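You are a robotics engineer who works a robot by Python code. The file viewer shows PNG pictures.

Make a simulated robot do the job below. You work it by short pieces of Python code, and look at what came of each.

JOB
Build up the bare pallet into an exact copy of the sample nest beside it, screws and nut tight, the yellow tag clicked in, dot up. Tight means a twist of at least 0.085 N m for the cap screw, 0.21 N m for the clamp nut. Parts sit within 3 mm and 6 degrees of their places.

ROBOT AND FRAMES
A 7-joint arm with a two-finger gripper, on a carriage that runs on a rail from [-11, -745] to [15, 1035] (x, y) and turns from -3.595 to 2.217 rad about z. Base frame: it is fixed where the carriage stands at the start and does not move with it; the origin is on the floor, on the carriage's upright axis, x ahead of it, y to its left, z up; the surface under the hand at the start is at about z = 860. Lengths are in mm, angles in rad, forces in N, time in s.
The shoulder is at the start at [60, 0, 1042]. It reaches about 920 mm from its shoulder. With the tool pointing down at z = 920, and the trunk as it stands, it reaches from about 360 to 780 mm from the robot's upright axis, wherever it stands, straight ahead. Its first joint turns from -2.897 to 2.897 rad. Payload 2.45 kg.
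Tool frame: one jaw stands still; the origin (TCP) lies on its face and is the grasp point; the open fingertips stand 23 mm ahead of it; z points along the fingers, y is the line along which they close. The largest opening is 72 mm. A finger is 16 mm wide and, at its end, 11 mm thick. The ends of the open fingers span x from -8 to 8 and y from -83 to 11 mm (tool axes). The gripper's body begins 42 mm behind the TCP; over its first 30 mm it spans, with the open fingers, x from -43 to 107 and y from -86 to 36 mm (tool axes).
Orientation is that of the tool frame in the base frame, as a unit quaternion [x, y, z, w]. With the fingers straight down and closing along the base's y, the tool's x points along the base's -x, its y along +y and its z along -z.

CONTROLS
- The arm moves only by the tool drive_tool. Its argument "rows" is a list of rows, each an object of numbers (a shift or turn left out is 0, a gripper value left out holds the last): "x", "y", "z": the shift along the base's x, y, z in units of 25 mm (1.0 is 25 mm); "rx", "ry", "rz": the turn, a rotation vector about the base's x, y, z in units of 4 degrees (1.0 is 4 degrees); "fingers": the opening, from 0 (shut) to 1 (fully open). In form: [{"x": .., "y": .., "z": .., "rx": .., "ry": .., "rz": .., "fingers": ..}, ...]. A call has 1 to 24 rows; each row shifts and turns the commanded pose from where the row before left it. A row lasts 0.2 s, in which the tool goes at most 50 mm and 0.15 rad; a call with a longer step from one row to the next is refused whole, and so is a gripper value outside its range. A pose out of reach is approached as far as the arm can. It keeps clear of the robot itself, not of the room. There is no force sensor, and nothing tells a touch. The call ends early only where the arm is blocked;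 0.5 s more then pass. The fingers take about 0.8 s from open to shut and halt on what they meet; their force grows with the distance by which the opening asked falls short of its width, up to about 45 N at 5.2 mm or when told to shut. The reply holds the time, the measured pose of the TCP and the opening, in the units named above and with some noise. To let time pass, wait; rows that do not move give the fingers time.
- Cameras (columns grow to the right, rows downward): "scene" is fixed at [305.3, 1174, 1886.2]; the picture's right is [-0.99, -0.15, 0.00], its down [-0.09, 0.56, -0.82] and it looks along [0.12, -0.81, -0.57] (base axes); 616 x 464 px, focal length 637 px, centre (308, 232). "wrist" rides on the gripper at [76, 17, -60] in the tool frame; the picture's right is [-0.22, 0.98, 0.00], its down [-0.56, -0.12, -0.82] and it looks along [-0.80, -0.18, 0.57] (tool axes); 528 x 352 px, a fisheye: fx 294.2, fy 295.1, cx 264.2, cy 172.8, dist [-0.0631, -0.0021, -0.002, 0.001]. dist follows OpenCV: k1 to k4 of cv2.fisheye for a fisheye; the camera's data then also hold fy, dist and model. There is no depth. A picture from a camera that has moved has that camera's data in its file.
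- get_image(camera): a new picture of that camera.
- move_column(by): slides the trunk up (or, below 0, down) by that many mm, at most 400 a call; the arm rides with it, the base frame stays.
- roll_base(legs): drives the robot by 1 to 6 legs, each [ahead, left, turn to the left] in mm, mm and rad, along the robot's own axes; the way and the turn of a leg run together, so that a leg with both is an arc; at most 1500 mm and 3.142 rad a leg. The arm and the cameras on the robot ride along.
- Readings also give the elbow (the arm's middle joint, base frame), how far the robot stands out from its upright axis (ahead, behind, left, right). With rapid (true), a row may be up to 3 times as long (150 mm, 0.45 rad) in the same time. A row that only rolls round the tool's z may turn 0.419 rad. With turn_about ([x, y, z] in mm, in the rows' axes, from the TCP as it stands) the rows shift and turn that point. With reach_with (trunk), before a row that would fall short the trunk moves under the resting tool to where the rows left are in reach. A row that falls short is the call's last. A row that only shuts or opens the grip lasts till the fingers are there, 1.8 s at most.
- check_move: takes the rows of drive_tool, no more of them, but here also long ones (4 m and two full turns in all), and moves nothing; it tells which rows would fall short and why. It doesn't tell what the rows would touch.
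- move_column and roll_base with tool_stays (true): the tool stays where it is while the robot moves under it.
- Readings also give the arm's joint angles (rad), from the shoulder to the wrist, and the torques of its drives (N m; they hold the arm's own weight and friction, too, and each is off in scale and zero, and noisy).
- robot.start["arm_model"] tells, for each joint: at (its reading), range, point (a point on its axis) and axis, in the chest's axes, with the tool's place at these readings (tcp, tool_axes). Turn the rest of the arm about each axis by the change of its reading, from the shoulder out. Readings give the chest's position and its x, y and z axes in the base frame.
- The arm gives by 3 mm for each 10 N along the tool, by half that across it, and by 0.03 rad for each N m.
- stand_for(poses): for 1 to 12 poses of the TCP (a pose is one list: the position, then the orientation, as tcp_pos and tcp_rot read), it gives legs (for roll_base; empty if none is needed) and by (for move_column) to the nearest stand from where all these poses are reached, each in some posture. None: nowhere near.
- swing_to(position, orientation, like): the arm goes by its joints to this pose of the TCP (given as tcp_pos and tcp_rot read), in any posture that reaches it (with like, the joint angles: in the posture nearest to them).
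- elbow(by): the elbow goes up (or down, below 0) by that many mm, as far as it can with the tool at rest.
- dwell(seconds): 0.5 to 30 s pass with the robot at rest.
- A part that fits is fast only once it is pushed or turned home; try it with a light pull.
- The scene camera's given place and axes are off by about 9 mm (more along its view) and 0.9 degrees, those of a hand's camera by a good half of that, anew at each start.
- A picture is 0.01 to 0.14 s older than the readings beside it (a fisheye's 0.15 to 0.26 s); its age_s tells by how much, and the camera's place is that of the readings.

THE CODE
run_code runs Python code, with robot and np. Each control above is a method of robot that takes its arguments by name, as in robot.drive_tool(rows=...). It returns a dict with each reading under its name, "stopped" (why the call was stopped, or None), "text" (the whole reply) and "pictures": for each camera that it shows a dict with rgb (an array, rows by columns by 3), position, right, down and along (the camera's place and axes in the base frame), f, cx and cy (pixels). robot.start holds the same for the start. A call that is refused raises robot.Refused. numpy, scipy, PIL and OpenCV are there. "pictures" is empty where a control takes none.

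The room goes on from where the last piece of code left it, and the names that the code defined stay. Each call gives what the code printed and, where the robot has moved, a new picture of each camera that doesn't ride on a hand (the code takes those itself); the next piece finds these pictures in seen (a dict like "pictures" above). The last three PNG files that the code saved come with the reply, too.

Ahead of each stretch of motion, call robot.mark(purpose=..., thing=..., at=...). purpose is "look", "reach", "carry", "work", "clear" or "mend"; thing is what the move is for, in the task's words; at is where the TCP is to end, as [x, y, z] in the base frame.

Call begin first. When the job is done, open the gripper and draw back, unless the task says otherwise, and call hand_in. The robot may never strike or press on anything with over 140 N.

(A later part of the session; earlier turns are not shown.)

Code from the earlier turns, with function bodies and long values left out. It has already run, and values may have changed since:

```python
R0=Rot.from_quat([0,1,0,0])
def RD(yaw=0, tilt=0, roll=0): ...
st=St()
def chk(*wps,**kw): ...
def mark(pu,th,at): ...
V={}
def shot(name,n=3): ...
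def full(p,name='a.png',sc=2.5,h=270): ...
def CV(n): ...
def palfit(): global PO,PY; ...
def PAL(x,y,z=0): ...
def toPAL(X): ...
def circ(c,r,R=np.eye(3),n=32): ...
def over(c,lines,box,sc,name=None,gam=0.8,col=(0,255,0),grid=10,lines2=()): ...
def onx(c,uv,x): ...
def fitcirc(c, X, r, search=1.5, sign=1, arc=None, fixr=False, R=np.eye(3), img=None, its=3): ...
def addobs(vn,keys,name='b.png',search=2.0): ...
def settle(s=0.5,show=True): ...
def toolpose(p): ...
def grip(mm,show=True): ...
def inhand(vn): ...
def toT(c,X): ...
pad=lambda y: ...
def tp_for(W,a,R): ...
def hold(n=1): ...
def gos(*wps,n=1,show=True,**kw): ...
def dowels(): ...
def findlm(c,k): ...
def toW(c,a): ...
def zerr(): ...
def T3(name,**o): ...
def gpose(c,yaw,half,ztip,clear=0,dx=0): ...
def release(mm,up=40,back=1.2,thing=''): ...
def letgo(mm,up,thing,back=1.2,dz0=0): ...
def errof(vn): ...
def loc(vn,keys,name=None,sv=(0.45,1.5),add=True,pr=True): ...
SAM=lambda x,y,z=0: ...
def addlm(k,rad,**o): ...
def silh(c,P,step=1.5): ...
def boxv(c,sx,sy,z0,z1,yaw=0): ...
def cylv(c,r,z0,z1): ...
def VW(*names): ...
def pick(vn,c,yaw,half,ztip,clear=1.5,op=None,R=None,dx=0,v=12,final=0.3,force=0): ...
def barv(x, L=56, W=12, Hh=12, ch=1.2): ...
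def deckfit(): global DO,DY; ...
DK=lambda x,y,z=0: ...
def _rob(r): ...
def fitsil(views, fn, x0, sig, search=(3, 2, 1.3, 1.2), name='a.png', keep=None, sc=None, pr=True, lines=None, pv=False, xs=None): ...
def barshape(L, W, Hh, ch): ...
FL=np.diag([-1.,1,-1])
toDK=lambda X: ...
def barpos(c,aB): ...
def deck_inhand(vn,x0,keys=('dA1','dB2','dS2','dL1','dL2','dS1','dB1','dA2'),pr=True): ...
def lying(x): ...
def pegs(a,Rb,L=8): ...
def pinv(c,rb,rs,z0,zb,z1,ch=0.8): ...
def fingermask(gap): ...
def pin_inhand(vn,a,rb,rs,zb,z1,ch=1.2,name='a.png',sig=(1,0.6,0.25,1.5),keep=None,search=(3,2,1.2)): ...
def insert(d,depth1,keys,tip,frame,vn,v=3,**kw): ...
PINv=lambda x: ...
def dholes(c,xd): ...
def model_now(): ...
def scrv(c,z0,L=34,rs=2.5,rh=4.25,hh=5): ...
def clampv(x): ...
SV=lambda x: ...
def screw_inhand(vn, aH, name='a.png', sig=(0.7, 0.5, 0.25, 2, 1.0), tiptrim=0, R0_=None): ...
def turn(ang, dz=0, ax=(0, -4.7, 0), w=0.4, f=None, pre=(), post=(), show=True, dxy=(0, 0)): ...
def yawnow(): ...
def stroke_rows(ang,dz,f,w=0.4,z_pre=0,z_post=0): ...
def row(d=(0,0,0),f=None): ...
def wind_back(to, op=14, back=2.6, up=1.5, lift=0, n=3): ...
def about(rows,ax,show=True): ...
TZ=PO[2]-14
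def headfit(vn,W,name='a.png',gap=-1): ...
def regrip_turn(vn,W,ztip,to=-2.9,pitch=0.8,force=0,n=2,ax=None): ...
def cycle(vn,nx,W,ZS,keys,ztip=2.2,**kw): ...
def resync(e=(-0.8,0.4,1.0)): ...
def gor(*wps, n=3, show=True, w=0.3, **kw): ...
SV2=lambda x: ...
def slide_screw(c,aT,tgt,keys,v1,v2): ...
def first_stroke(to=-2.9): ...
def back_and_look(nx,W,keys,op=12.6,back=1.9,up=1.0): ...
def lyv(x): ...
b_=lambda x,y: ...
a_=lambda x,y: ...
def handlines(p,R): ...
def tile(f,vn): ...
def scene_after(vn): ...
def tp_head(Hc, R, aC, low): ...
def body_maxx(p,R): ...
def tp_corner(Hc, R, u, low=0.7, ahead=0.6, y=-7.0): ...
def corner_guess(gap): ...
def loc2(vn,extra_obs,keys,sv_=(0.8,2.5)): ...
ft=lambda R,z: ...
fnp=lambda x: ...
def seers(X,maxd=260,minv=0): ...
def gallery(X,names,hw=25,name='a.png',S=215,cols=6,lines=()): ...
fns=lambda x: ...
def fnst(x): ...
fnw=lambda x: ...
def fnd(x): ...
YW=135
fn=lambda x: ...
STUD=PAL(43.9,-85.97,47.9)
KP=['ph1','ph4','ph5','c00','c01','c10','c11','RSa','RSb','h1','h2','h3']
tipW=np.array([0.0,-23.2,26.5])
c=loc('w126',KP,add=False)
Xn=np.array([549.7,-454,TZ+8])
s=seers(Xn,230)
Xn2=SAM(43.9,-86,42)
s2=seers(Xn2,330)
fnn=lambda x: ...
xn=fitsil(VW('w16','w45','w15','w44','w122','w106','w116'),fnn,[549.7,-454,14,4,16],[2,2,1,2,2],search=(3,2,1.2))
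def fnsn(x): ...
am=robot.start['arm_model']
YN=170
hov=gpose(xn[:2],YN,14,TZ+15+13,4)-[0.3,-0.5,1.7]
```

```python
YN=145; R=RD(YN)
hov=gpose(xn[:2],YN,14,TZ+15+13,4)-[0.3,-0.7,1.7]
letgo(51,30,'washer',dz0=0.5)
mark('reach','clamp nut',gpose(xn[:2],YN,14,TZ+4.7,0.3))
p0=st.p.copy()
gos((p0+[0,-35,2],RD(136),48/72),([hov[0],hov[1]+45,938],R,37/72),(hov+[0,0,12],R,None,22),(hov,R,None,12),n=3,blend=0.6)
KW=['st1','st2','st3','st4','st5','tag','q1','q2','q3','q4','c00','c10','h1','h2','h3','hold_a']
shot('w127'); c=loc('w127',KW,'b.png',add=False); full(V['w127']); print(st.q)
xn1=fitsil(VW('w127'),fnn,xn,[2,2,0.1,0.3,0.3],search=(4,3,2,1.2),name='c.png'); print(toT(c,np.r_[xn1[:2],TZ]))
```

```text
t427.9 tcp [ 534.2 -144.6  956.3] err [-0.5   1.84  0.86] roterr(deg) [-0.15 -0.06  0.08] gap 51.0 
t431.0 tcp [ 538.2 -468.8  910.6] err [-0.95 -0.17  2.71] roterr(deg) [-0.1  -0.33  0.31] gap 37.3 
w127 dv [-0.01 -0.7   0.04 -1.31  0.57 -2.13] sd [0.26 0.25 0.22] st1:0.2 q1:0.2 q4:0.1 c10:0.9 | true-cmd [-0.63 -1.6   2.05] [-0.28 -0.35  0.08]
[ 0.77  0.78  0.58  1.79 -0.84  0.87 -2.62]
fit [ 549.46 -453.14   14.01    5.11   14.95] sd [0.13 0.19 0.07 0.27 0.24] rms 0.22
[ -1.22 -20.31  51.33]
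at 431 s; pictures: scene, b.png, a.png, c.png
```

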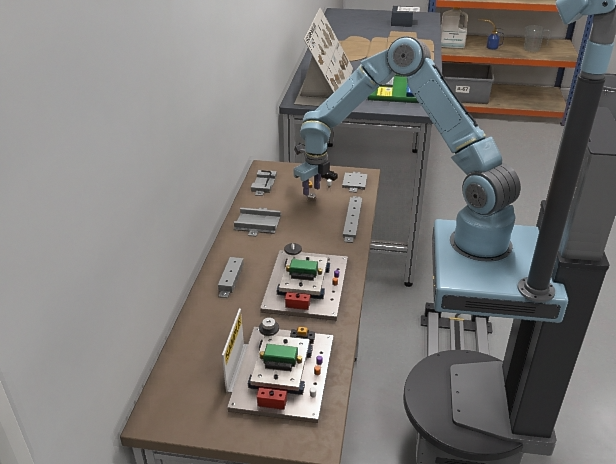

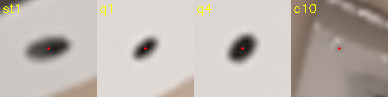

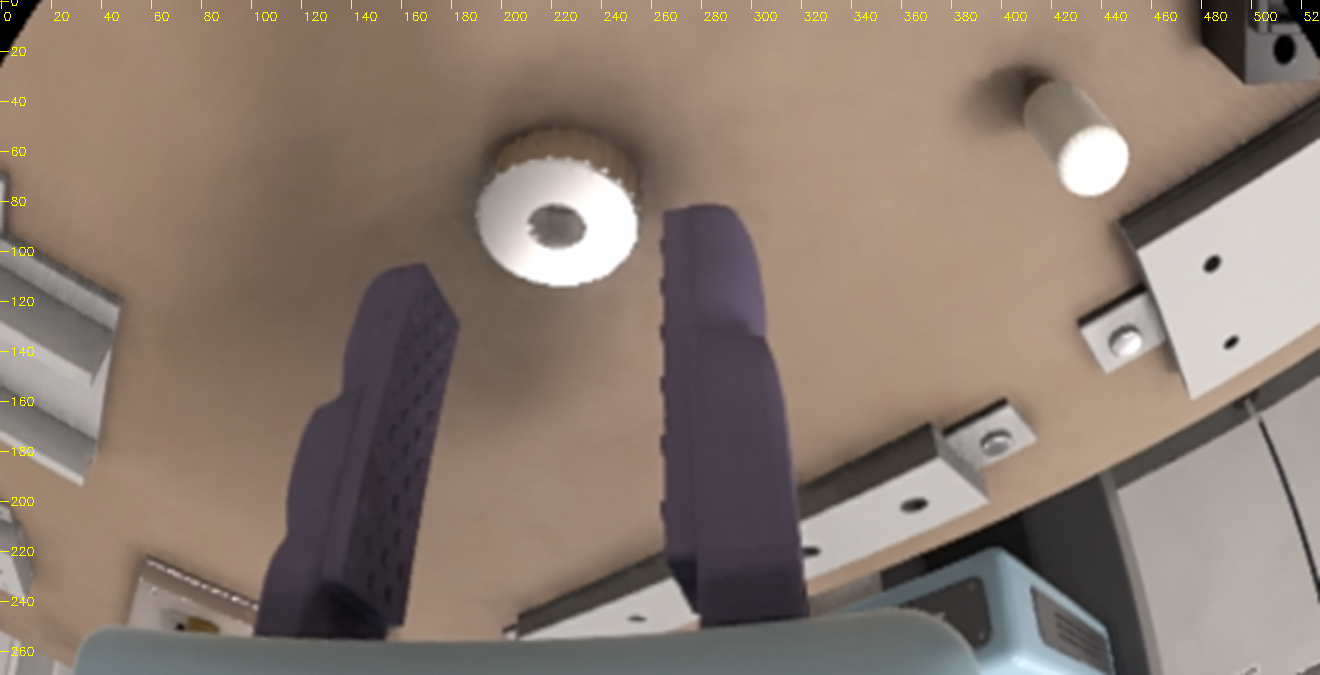

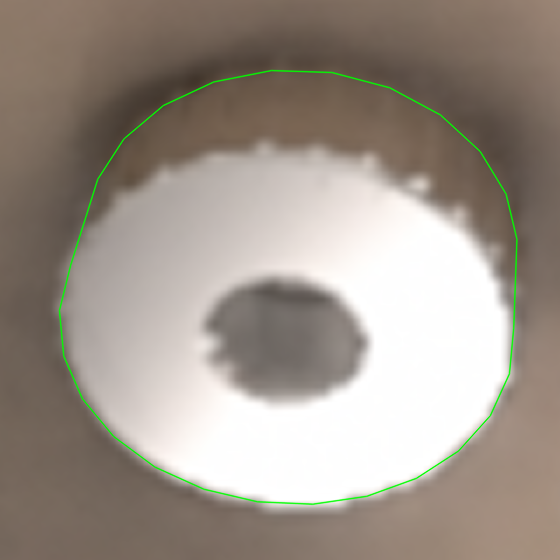

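```python
pick('w127',xn1[:2],YN,14.0,TZ+3+1.7,clear=2.0,v=10)
shot('w128'); c=loc('w128',[k for k in KW if k!='c10'],add=False)
a0=toT(c,np.r_[xn1[:2],TZ]); print('a0',a0,st.tau)
fnN=lambda x:[np.vstack([cylv([0,0],14.05,5.1,14.5),circ([0,0,15],13.55,n=24)[:-1]])@FL+x[:3]]
a1=fitsil([(inhand('w128'),st.gap)],fnN,[a0[0],-st.gap/2-0.9,a0[2]],[1,0.6,0.6],name='b.png',search=(3,2,1.2),sc=500); full(V['w128'])
print(fitcirc(inhand('w128'),a1-[0,0,15],4.7,search=1.2))
```

```text
t433.2 tcp [ 542.7 -462.2  885.8] err [1.16 1.54 1.55] roterr(deg) [-0.1  -0.33  0.36] gap 26.1 
w128 dv [ 0.45 -0.74 -0.79 -1.32 -0.69 -0.14] sd [0.28 0.21 0.26] st1:0.2 q1:0.3 q4:0.2 | true-cmd [ 1.34 -0.72  1.11] [-0.24 -0.41  0.22]
a0 [ -1.29 -13.04  26.76] [  0.64 -22.28   4.59  -5.8    0.07  -0.06  -0.02]
fit [ -1.05 -13.97  26.21] sd [0.23 0.19 0.25] rms 0.20
(array([ -0.63, -13.76,  11.21]), np.float64(4.739042006308788), 0.16418520726597963)
at 433 s; pictures: scene, b.png, a.png
```

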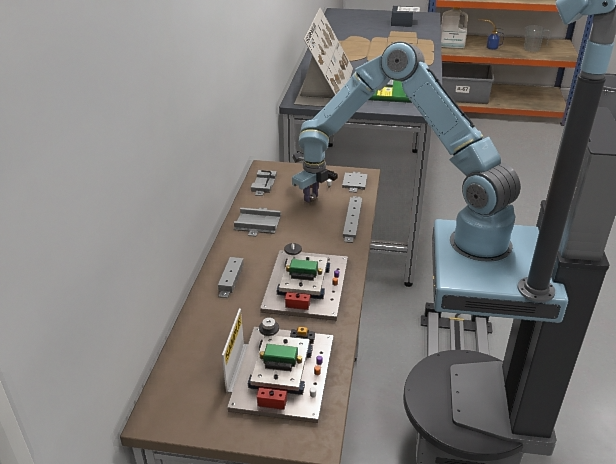

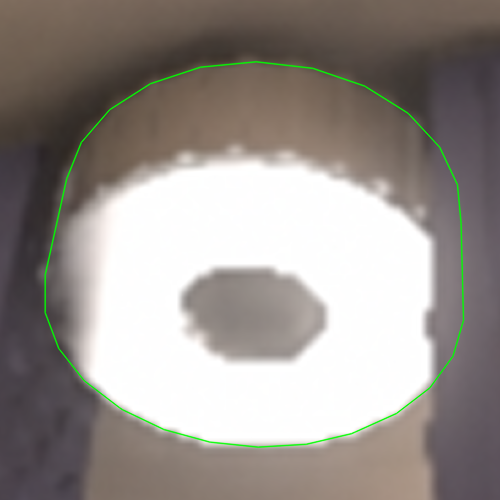

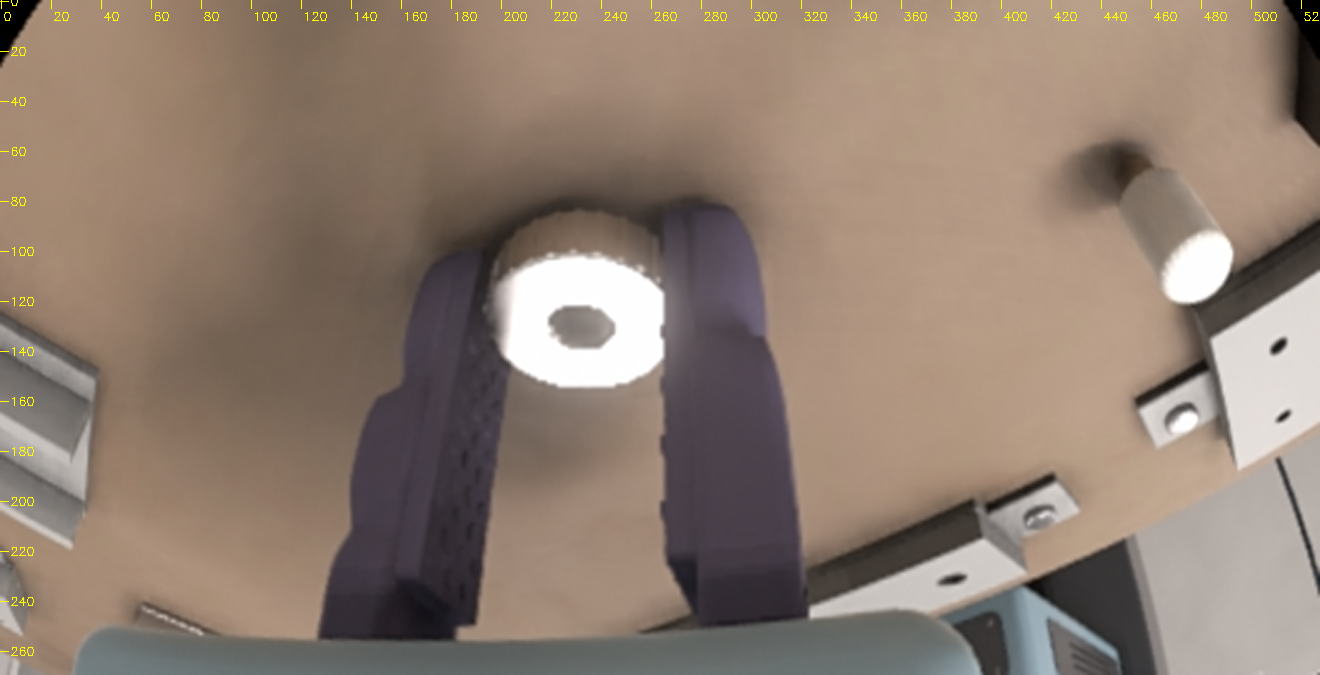

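```python
tipN=np.array([-1.0,-13.85,26.4])
R=RD(192); tp=tp_for(STUD+[0,0,6],tipN,R)-[0.5,-0.5,1.6]
chk((tp+[0,0,10],RD(170)),(tp,R))
mark('carry','clamp nut',tp-[0,0,9])
p0=st.p.copy()
gos((p0+[0,0,16],None,None,12),(p0+[0,28,62],RD(148)),(tp+[0,-34,14],RD(188)),(tp+[0,0,9],R,None,22),(tp,R,None,10),n=3,blend=0.5)
KP=['ph1','ph4','ph5','c00','c01','c10','c11','RSa','RSb','h1','h2','h3','st1','st2','st3','st4','st5']
shot('w129'); c=loc('w129',KP,'b.png',add=False); print(toPAL(toW(c,tipN)),st.q); full(V['w129'])
a2=fitsil([(inhand('w129'),st.gap)],fnN,tipN,[1,0.6,0.4],name='c.png',search=(2,1.2),sc=400)
```

```text
every row is in reach
t436.5 tcp [ 557.7 -141.7  951.1] err [ 1.57  1.16 -0.19] roterr(deg) [ 0.01 -0.11  0.29] gap 26.1 
w129 dv [ 0.53 -0.49  0.38  1.68 -1.47  0.98] sd [0.18 0.39 0.2 ] RSa:0.1 RSb:0.4 st1:0.6 st2:0.1 st3:0.1 st4:0.2 st5:0.6 | true-cmd [ 3.04 -1.2   0.62] [ 0.08 -0.26  0.29]
[ 46.5  -86.62  52.92] [ 0.24  0.77  0.77  1.76 -0.96  1.04 -2.8 ]
fit [ -1.22 -14.04  26.57] sd [0.23 0.19 0.23] rms 0.19
at 437 s; pictures: scene, b.png, a.png, c.png
```

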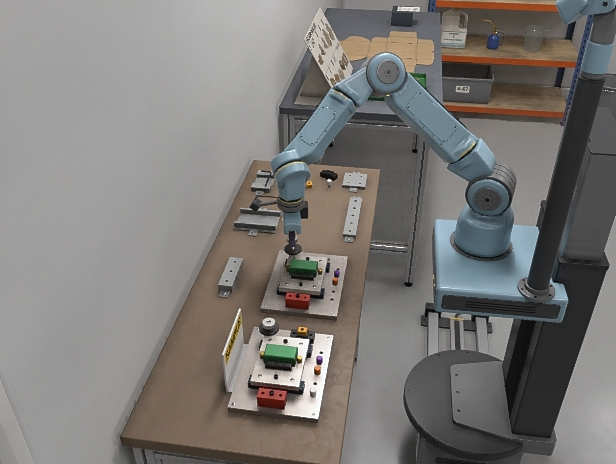

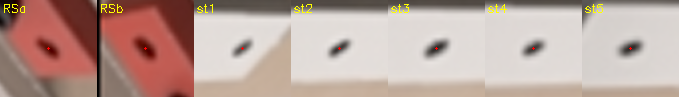

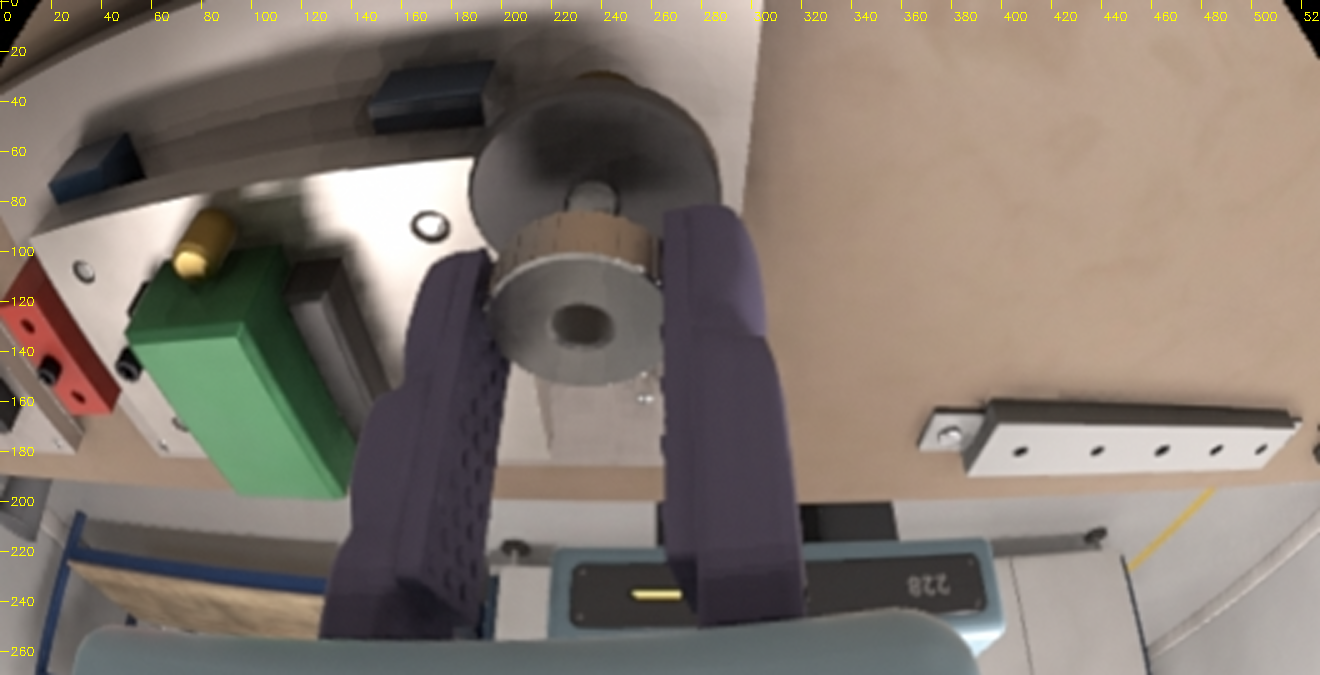

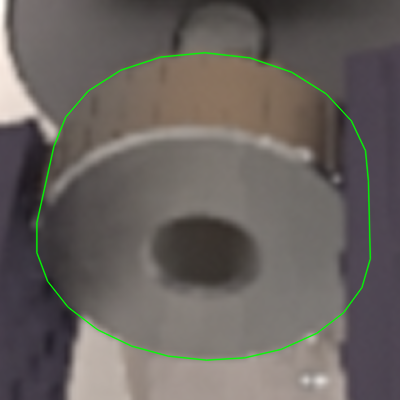

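```python
fnw2=lambda x:[cylv(PAL(x[0],x[1],0),22.45,PO[2]+x[2]-6.8,PO[2]+x[2])]
def keepw(vi,X,uv,N): return (uv[:,1]<98)&~((uv[:,0]>222)&(uv[:,0]<256)&(uv[:,1]<40))&~((uv[:,0]>196)&(uv[:,0]<266)&(uv[:,1]>80))
xx=fitsil(VW('w129'),fnw2,[43.9,-86,34.9],[2,2,1],search=(3,2,1.2),keep=keepw)
c=CV('w129')
print(toPAL(fitcirc(c,PAL(43.9,-86,34.9),4.6,search=1.3,sign=0,arc=(-100,100),fixr=True)[0]))
over(c,[circ(PAL(43.9,-86,34.9),4.0),circ(PAL(43.9,-86,47.9),4.0),circ(PAL(43.9,-86,34.9),22.45)],(180,20,300,120),8,'b.png');
```

```text
fit [ 45.03 -86.22  36.35] sd [0.22 0.14 0.47] rms 0.24
[ 44.22 -86.06  34.9 ]
at 437 s; pictures: a.png, b.png
```

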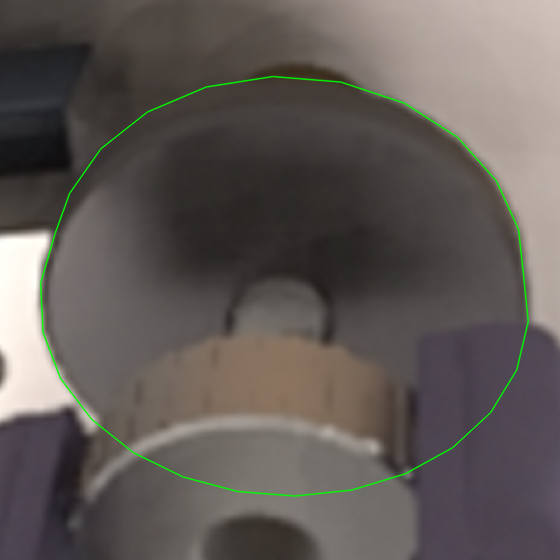

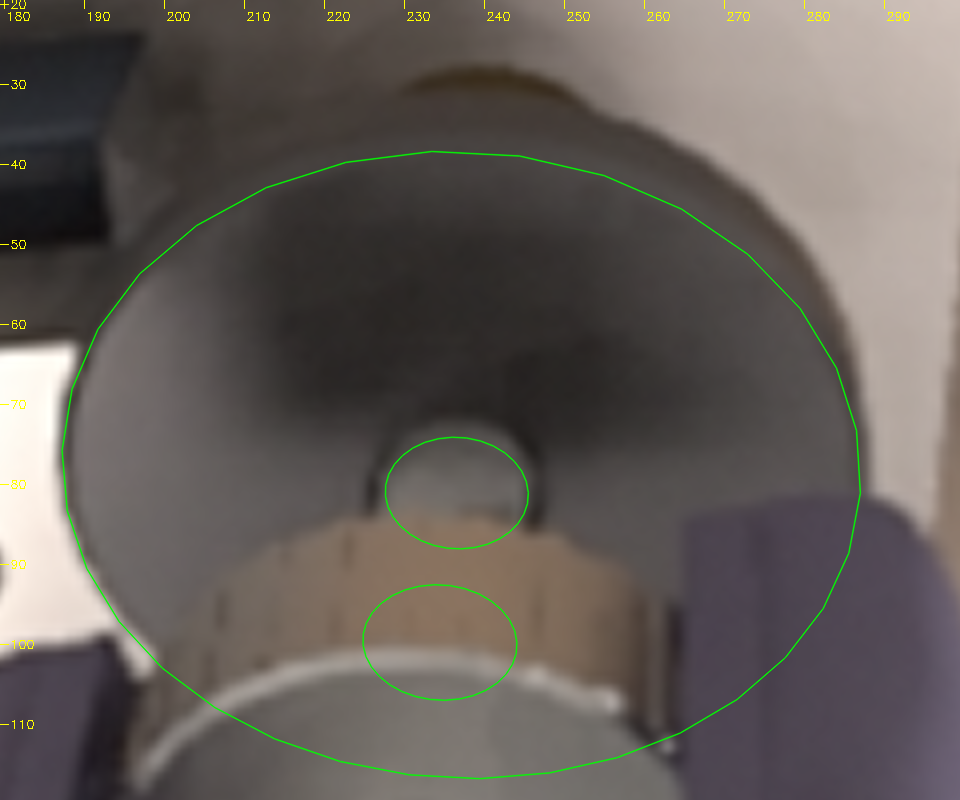

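```python
tipN=np.array([-1.1,-13.95,26.5])
d=PAL(44.15,-86.05,0)[:2]-toW(c,tipN)[:2]; print(d, toPAL(toW(c,tipN)))
c,b=insert(d,9,KP,tipN,toPAL,'w130'); full(V['w130']); print(st.tau)
```

```text
[-2.23  0.53] [ 46.38 -86.54  52.82]
t438.2 tcp [ 555.  -141.7  944.1] err [1.1  0.63 1.81] roterr(deg) [ 0.01 -0.11  0.17] gap 26.1 
w130 dv [ 0.82 -0.37 -0.2   1.21 -2.94  0.51] sd [0.2  0.35 0.24] RSa:0.2 RSb:0.4 st1:0.6 st2:0.1 st3:0.2 st4:0.3 st5:0.7 | true-cmd [ 2.49 -1.2   1.37] [ 0.08 -0.31  0.23]
tip at [ 43.63 -86.05  44.57]
[  0.45 -21.57   6.24  -6.46   0.17   0.1    0.01]
at 438 s; pictures: scene, a.png
```

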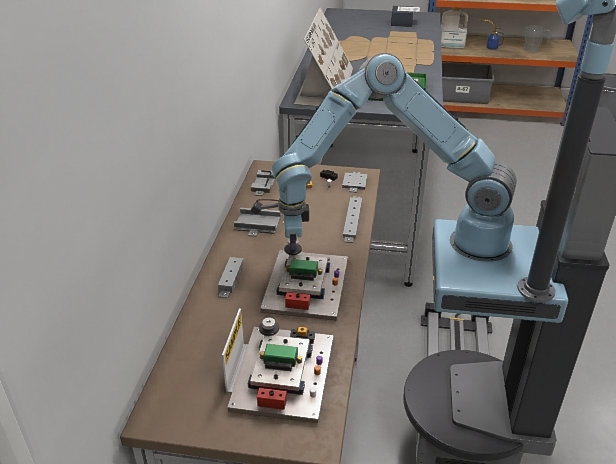

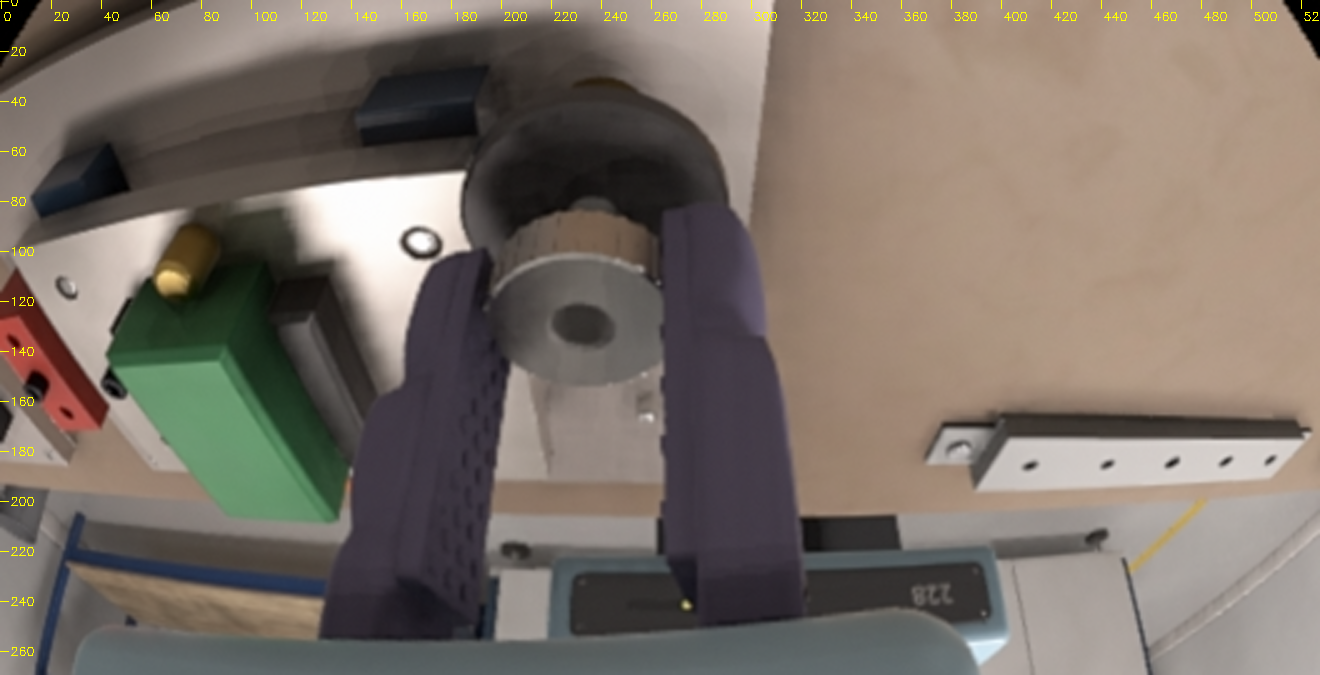

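```python
gos((st.p+[0,0,-4],None),v=2,n=3)
shot('w131'); c=loc('w131',KP,add=False); print(toPAL(toW(c,tipN)),st.tau); full(V['w131'])
```

```text
t439.5 tcp [ 555.1 -141.5  939.1] err [1.2  0.83 0.81] roterr(deg) [ 0.02 -0.23  0.06] gap 26.1 
w131 dv [ 0.63 -1.22 -0.24  1.01 -1.47  0.99] sd [0.19 0.44 0.21] RSa:0.1 st1:0.6 st2:0.1 st3:0.1 st4:0.2 st5:0.6 | true-cmd [ 3.05 -1.34  1.21] [ 0.14 -0.34  0.2 ]
[ 44.22 -86.15  40.42] [  0.28 -20.75   5.97  -5.05   0.39   0.35  -0.03]
at 440 s; pictures: scene, a.png
```

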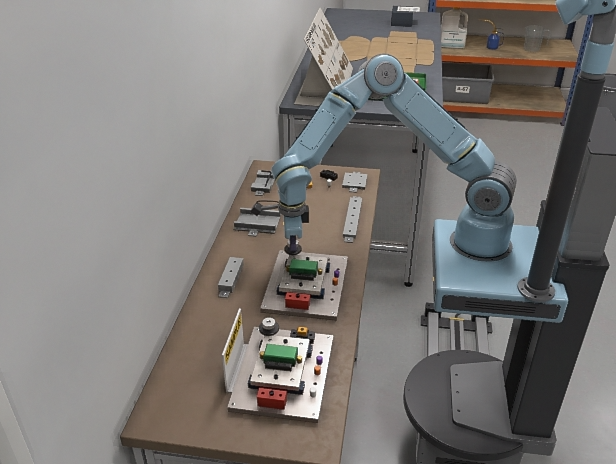

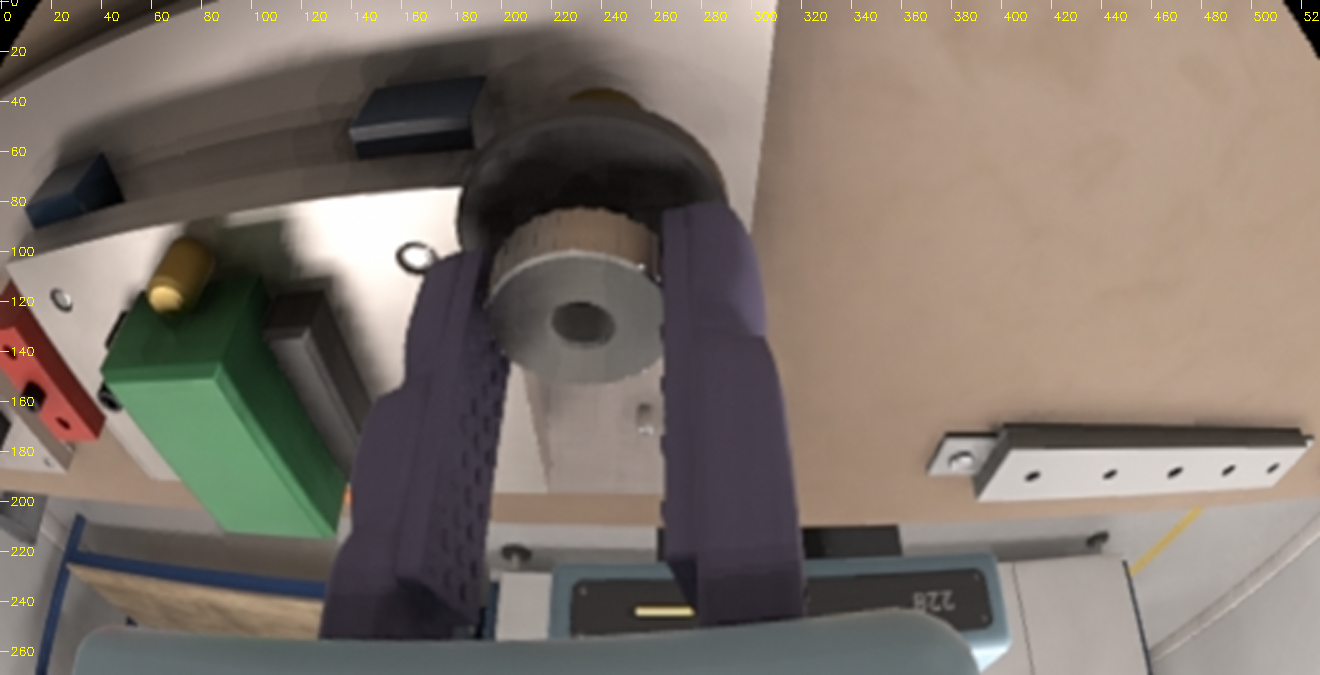

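```python
gos((st.p+[-0.4,0,-3],None),v=2,n=3)
shot('w132'); c=loc('w132',KP,add=False); print(toPAL(toW(c,tipN)),st.tau); full(V['w132'])
a2=fitsil([(inhand('w132'),st.gap)],fnN,tipN,[1,0.6,0.4],name='c.png',search=(2,1.2),sc=400)
```

```text
t440.8 tcp [ 555.1 -141.5  939.1] err [1.6  0.83 3.81] roterr(deg) [-0.09 -0.24  0.06] gap 26.1 
w132 dv [ 0.64 -1.08 -0.24  1.67 -1.59  1.22] sd [0.19 0.46 0.22] ph5:2.6 RSa:0.1 st1:0.6 st2:0.1 st3:0.1 st4:0.2 st5:0.7 | true-cmd [ 3.44 -1.2   4.19] [ 0.13 -0.38  0.22]
[ 44.22 -86.01  40.39] [ -0.66 -18.48   4.86  -4.39   0.36   0.34  -0.03]
fit [ -0.9  -13.99  26.69] sd [0.23 0.17 0.28] rms 0.21
at 441 s; pictures: scene, a.png, c.png
```

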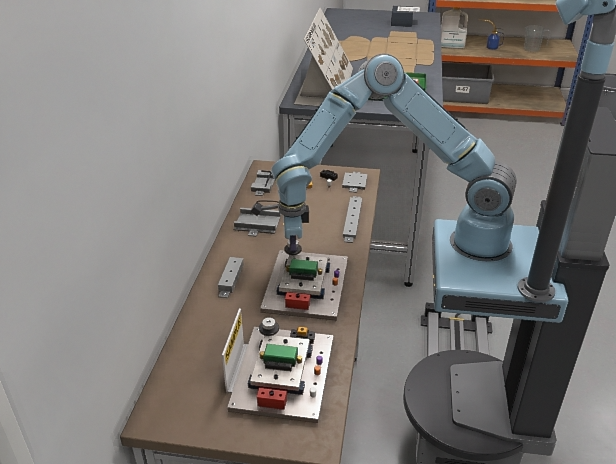

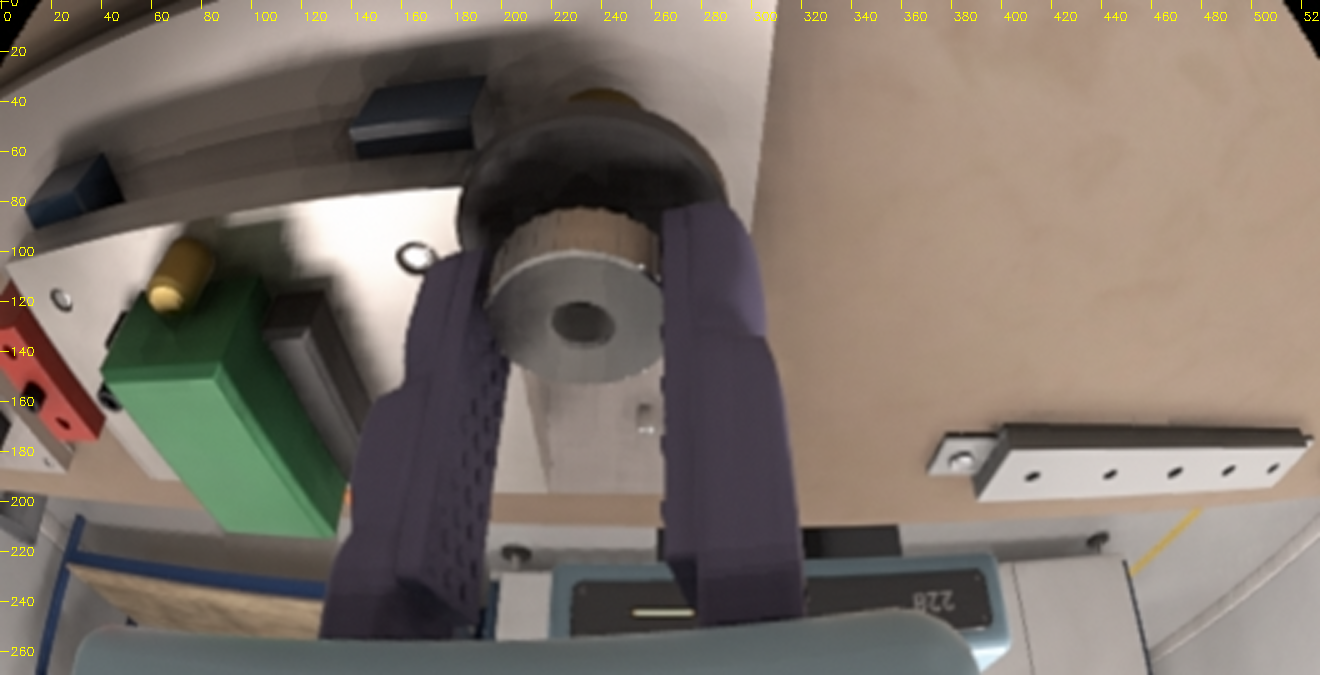

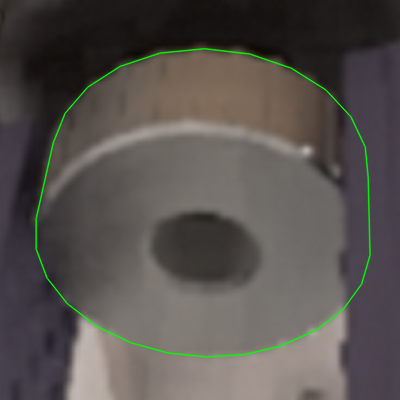

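```python
st.yaw=np.radians(192); AXn=np.array([-0.9,-14.0,0])
ang=-2.35-st.yaw
rows=stroke_rows(ang,-0.3,0)
for r_ in rows[:8]: r_['x']=1.5/8/25; r_['y']=-0.6/8/25
print(robot.check_move(rows=[dict(rz=float(np.degrees(ang)/4/6))]*6)['text'])
mark('work','clamp nut',st.p)
about(rows+[row(f=0)]*3,AXn); print(st.q,st.tau)
shot('w133'); c=loc('w133',KP+['tag'],'b.png',add=False,sv=(0.8,3)); print(toPAL(toW(c,tipN))); full(V['w133'])
```

```text
every row is in reach
t444.5 tcp [ 562.6 -137.8  938.3] err [0.79 0.82 3.31] roterr(deg) [0.21 0.09 0.44] gap 26.1 
[-0.68  0.76 -0.62  1.74  0.32  0.97  1.87] [  0.71 -19.14  -4.23  -6.2    0.15  -0.5    0.16]
w133 dv [ 0.86  0.01 -1.25 -2.91 -0.74  1.2 ] sd [0.31 0.34 0.76] c10:0.4 st3:0.1 st4:0.5 tag:0.5 | true-cmd [1.94 0.04 2.59] [0.1  0.01 0.47]
[ 44.09 -85.55  38.51]
at 445 s; pictures: scene, b.png, a.png
```

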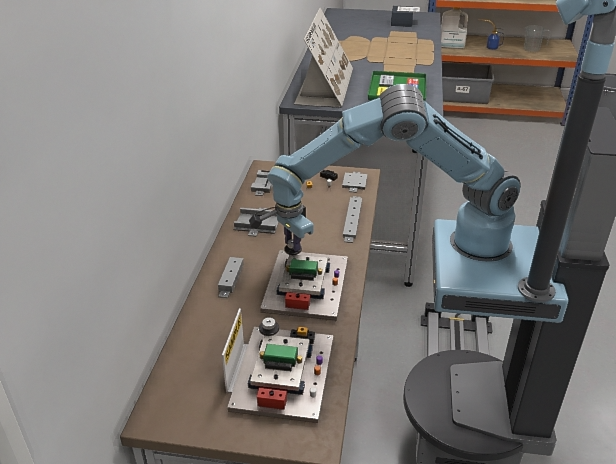

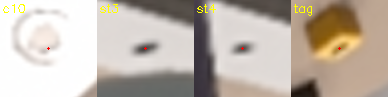

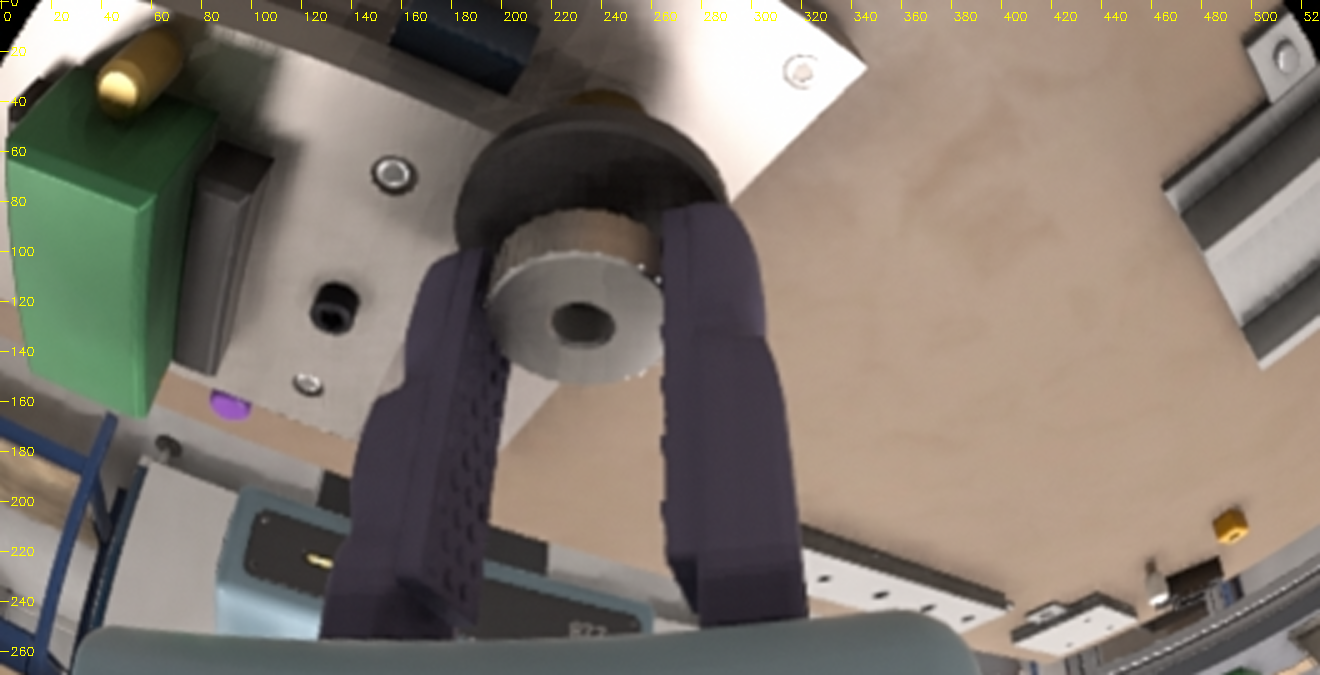

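```python
AX=AXn.copy()
print(robot.check_move(rows=[dict(rz=float(np.degrees(-0.85)/4))])['text'])
about(stroke_rows(-0.85,0.5,0),AX); print(st.q,st.tau)
wind_back(3.35,op=34,back=3.0,up=2.8); resync((0,0,1.2)); print(st.q)
KN=['RSa','RSb','st1','st2','st3','st4','st5','c10','c11']
shot('w134'); c=loc('w134',KN,add=False,sv=(0.8,3)); full(V['w134'])
fnN2=lambda x:[np.vstack([cylv(PAL(x[0],x[1],0),14.05,PO[2]+x[2]+5.1,PO[2]+x[2]+14.5),circ(PAL(x[0],x[1],x[2]+15),13.55,n=24)[:-1]])]
for vn in ('w132','w134'):
    print(fitsil(VW(vn),fnN2,[44.15,-86.05,39.5],[0.15,0.5,2],search=(3,2,1.2),name='b.png',sc=400,pr=False))
```

```text
every row is in reach
t445.5 tcp [ 552.2 -142.4  938.3] err [0.91 1.05 2.81] roterr(deg) [ 0.34 -0.24  0.71] gap 26.1 
[-0.83  0.83 -0.87  1.79  0.52  1.06  2.51] [  1.06 -18.35  -5.71  -4.15  -0.43   0.01  -0.02]
t449.9 tcp [ 557.1 -144.6  937.8] err [ 1.49  1.27 -0.49] roterr(deg) [ 0.14 -0.22  0.23] gap 34.1 
[ 0.25  0.79  0.77  1.78 -0.97  1.01 -2.77]
w134 dv [ 0.67 -1.74  1.08  1.63 -1.53  0.75] sd [0.23 0.53 0.34] RSa:0.1 st1:0.6 st2:0.0 st3:0.1 st4:0.1 st5:0.5 | true-cmd [ 0.86 -2.93  2.79] [ 0.27 -0.28  0.28]
[ 44.13 -85.98  39.92]
[ 44.17 -86.35  38.89]
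at 450 s; pictures: scene, a.png, b.png
```

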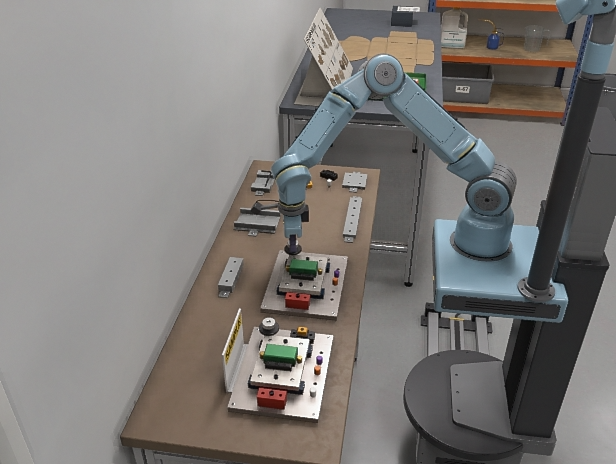

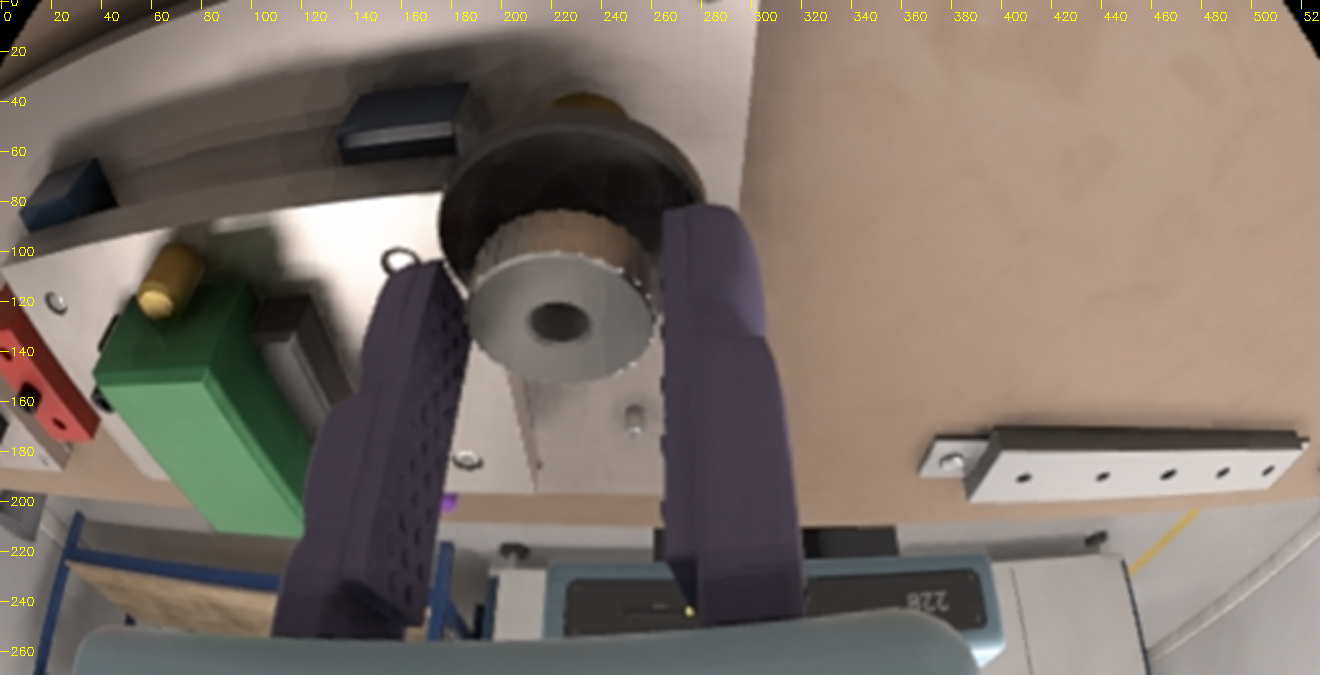

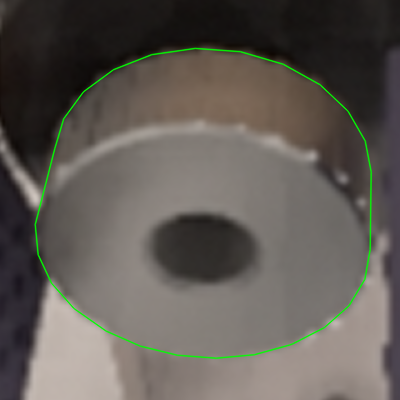

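```python
AX=np.array([0,-14.0,0])
def nutfit(vn,z0,name='b.png'):
    return fitsil(VW(vn),fnN2,[44.15,-86.1,z0],[0.15,0.7,2],search=(3,2,1.2),name=name,sc=400,pr=False)
def nut_stroke(vn,x,to=-3.2,pitch=1.2):
    regrip_turn(vn,PAL(x[0],x[1],x[2]),PO[2]+x[2]+2.8,to=to,pitch=pitch,force=0,n=2)
def nut_back(nx,z0,to=3.35):
    resync((0.8,0.6,1.2)); wind_back(to,op=34,back=3.0,up=0.8); resync((0,0,1.2))
    shot(nx); loc(nx,KN,add=False,sv=(0.8,3),pr=False); x=nutfit(nx,z0); print('   nut',x,toT(CV(nx),PAL(*x))); return x
xN=nutfit('w134',39)
nut_stroke('w134',xN); shot('w135'); full(V['w135'],'c.png')
xN=nut_back('w136',xN[2]-1.2); full(V['w136'])
```

```text
t454.8 tcp [ 551.5 -142.8  937.4] err [ 0.21 -1.22  2.45] roterr(deg) [ 0.11 -0.12  0.14] gap 26.9 
   q [-0.83  0.83 -0.86  1.79  0.51  1.06  2.52] tau [  0.08 -21.32  -5.41  -6.33   0.15   0.11  -0.11]
t459.4 tcp [ 554.4 -144.5  938.3] err [-0.63  1.56  1.3 ] roterr(deg) [ 0.14 -0.22  0.46] gap 33.5 
   nut [ 44.14 -86.34  37.76] [  0.32 -16.82  28.44]
at 459 s; pictures: scene, c.png, b.png, a.png
```

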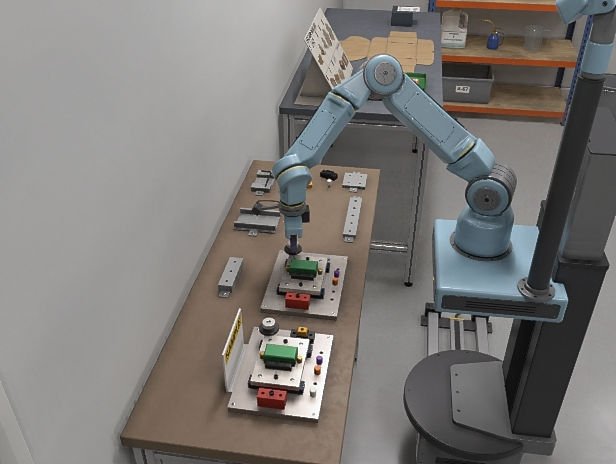

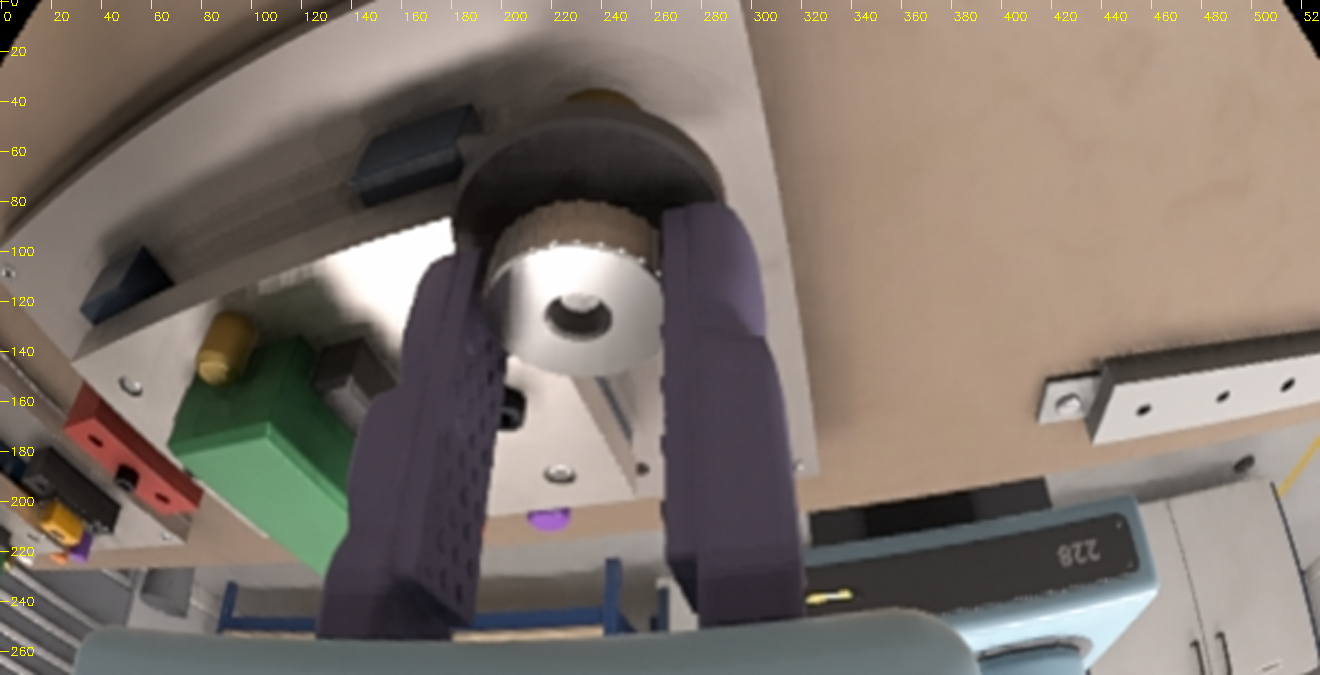

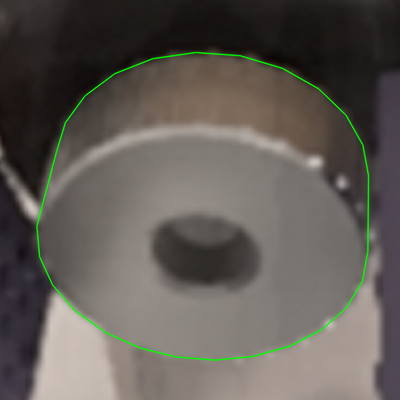

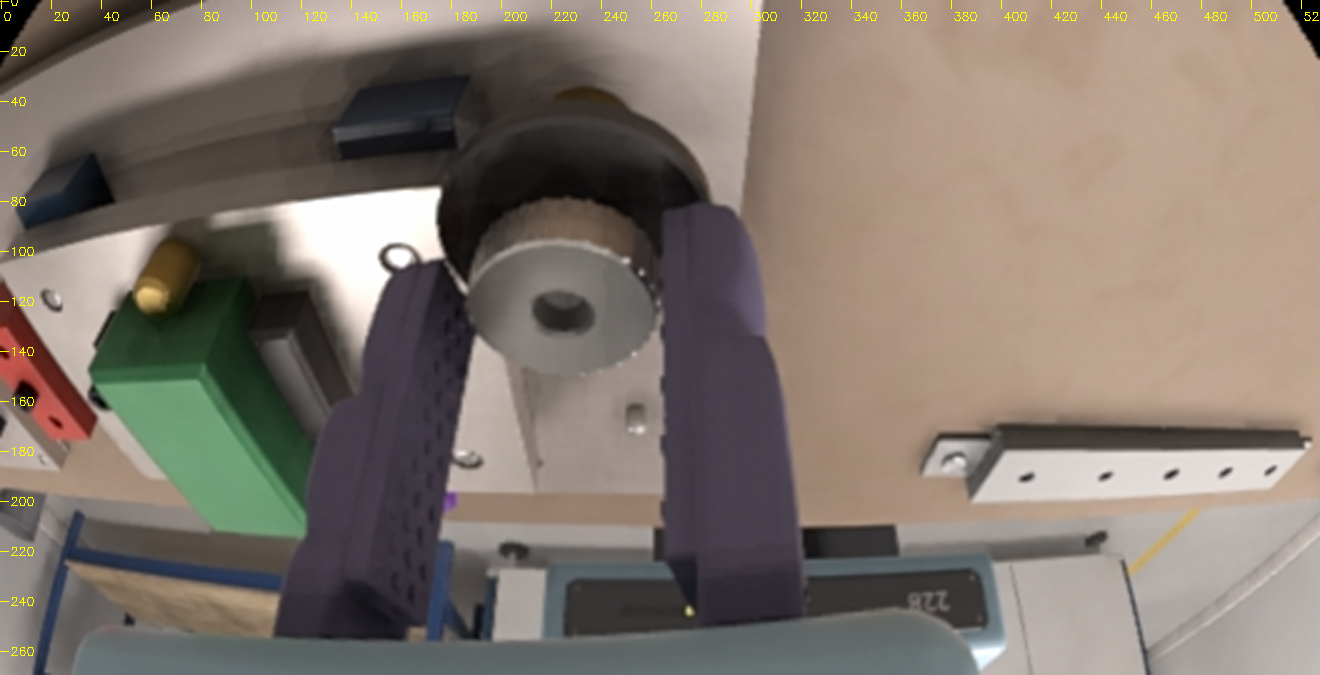

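```python
nut_stroke('w136',xN); shot('w137'); full(V['w137'],'c.png')
xN=nut_back('w138',xN[2]-1.2); full(V['w138'])
```

```text
t464.2 tcp [ 550.8 -142.   936.6] err [ 0.4  -0.04  1.64] roterr(deg) [0.   0.   0.02] gap 25.9 
   q [-0.82  0.82 -0.84  1.79  0.5   1.05  2.54] tau [  0.8  -21.68  -6.03  -7.37   0.26  -0.29   0.11]
t468.7 tcp [ 555.7 -145.1  936.9] err [1.37 0.16 0.7 ] roterr(deg) [ 0.25 -0.2   0.23] gap 34.1 
   nut [ 44.16 -86.61  36.66] [ -0.45 -17.65  27.95]
at 469 s; pictures: scene, c.png, b.png, a.png
```

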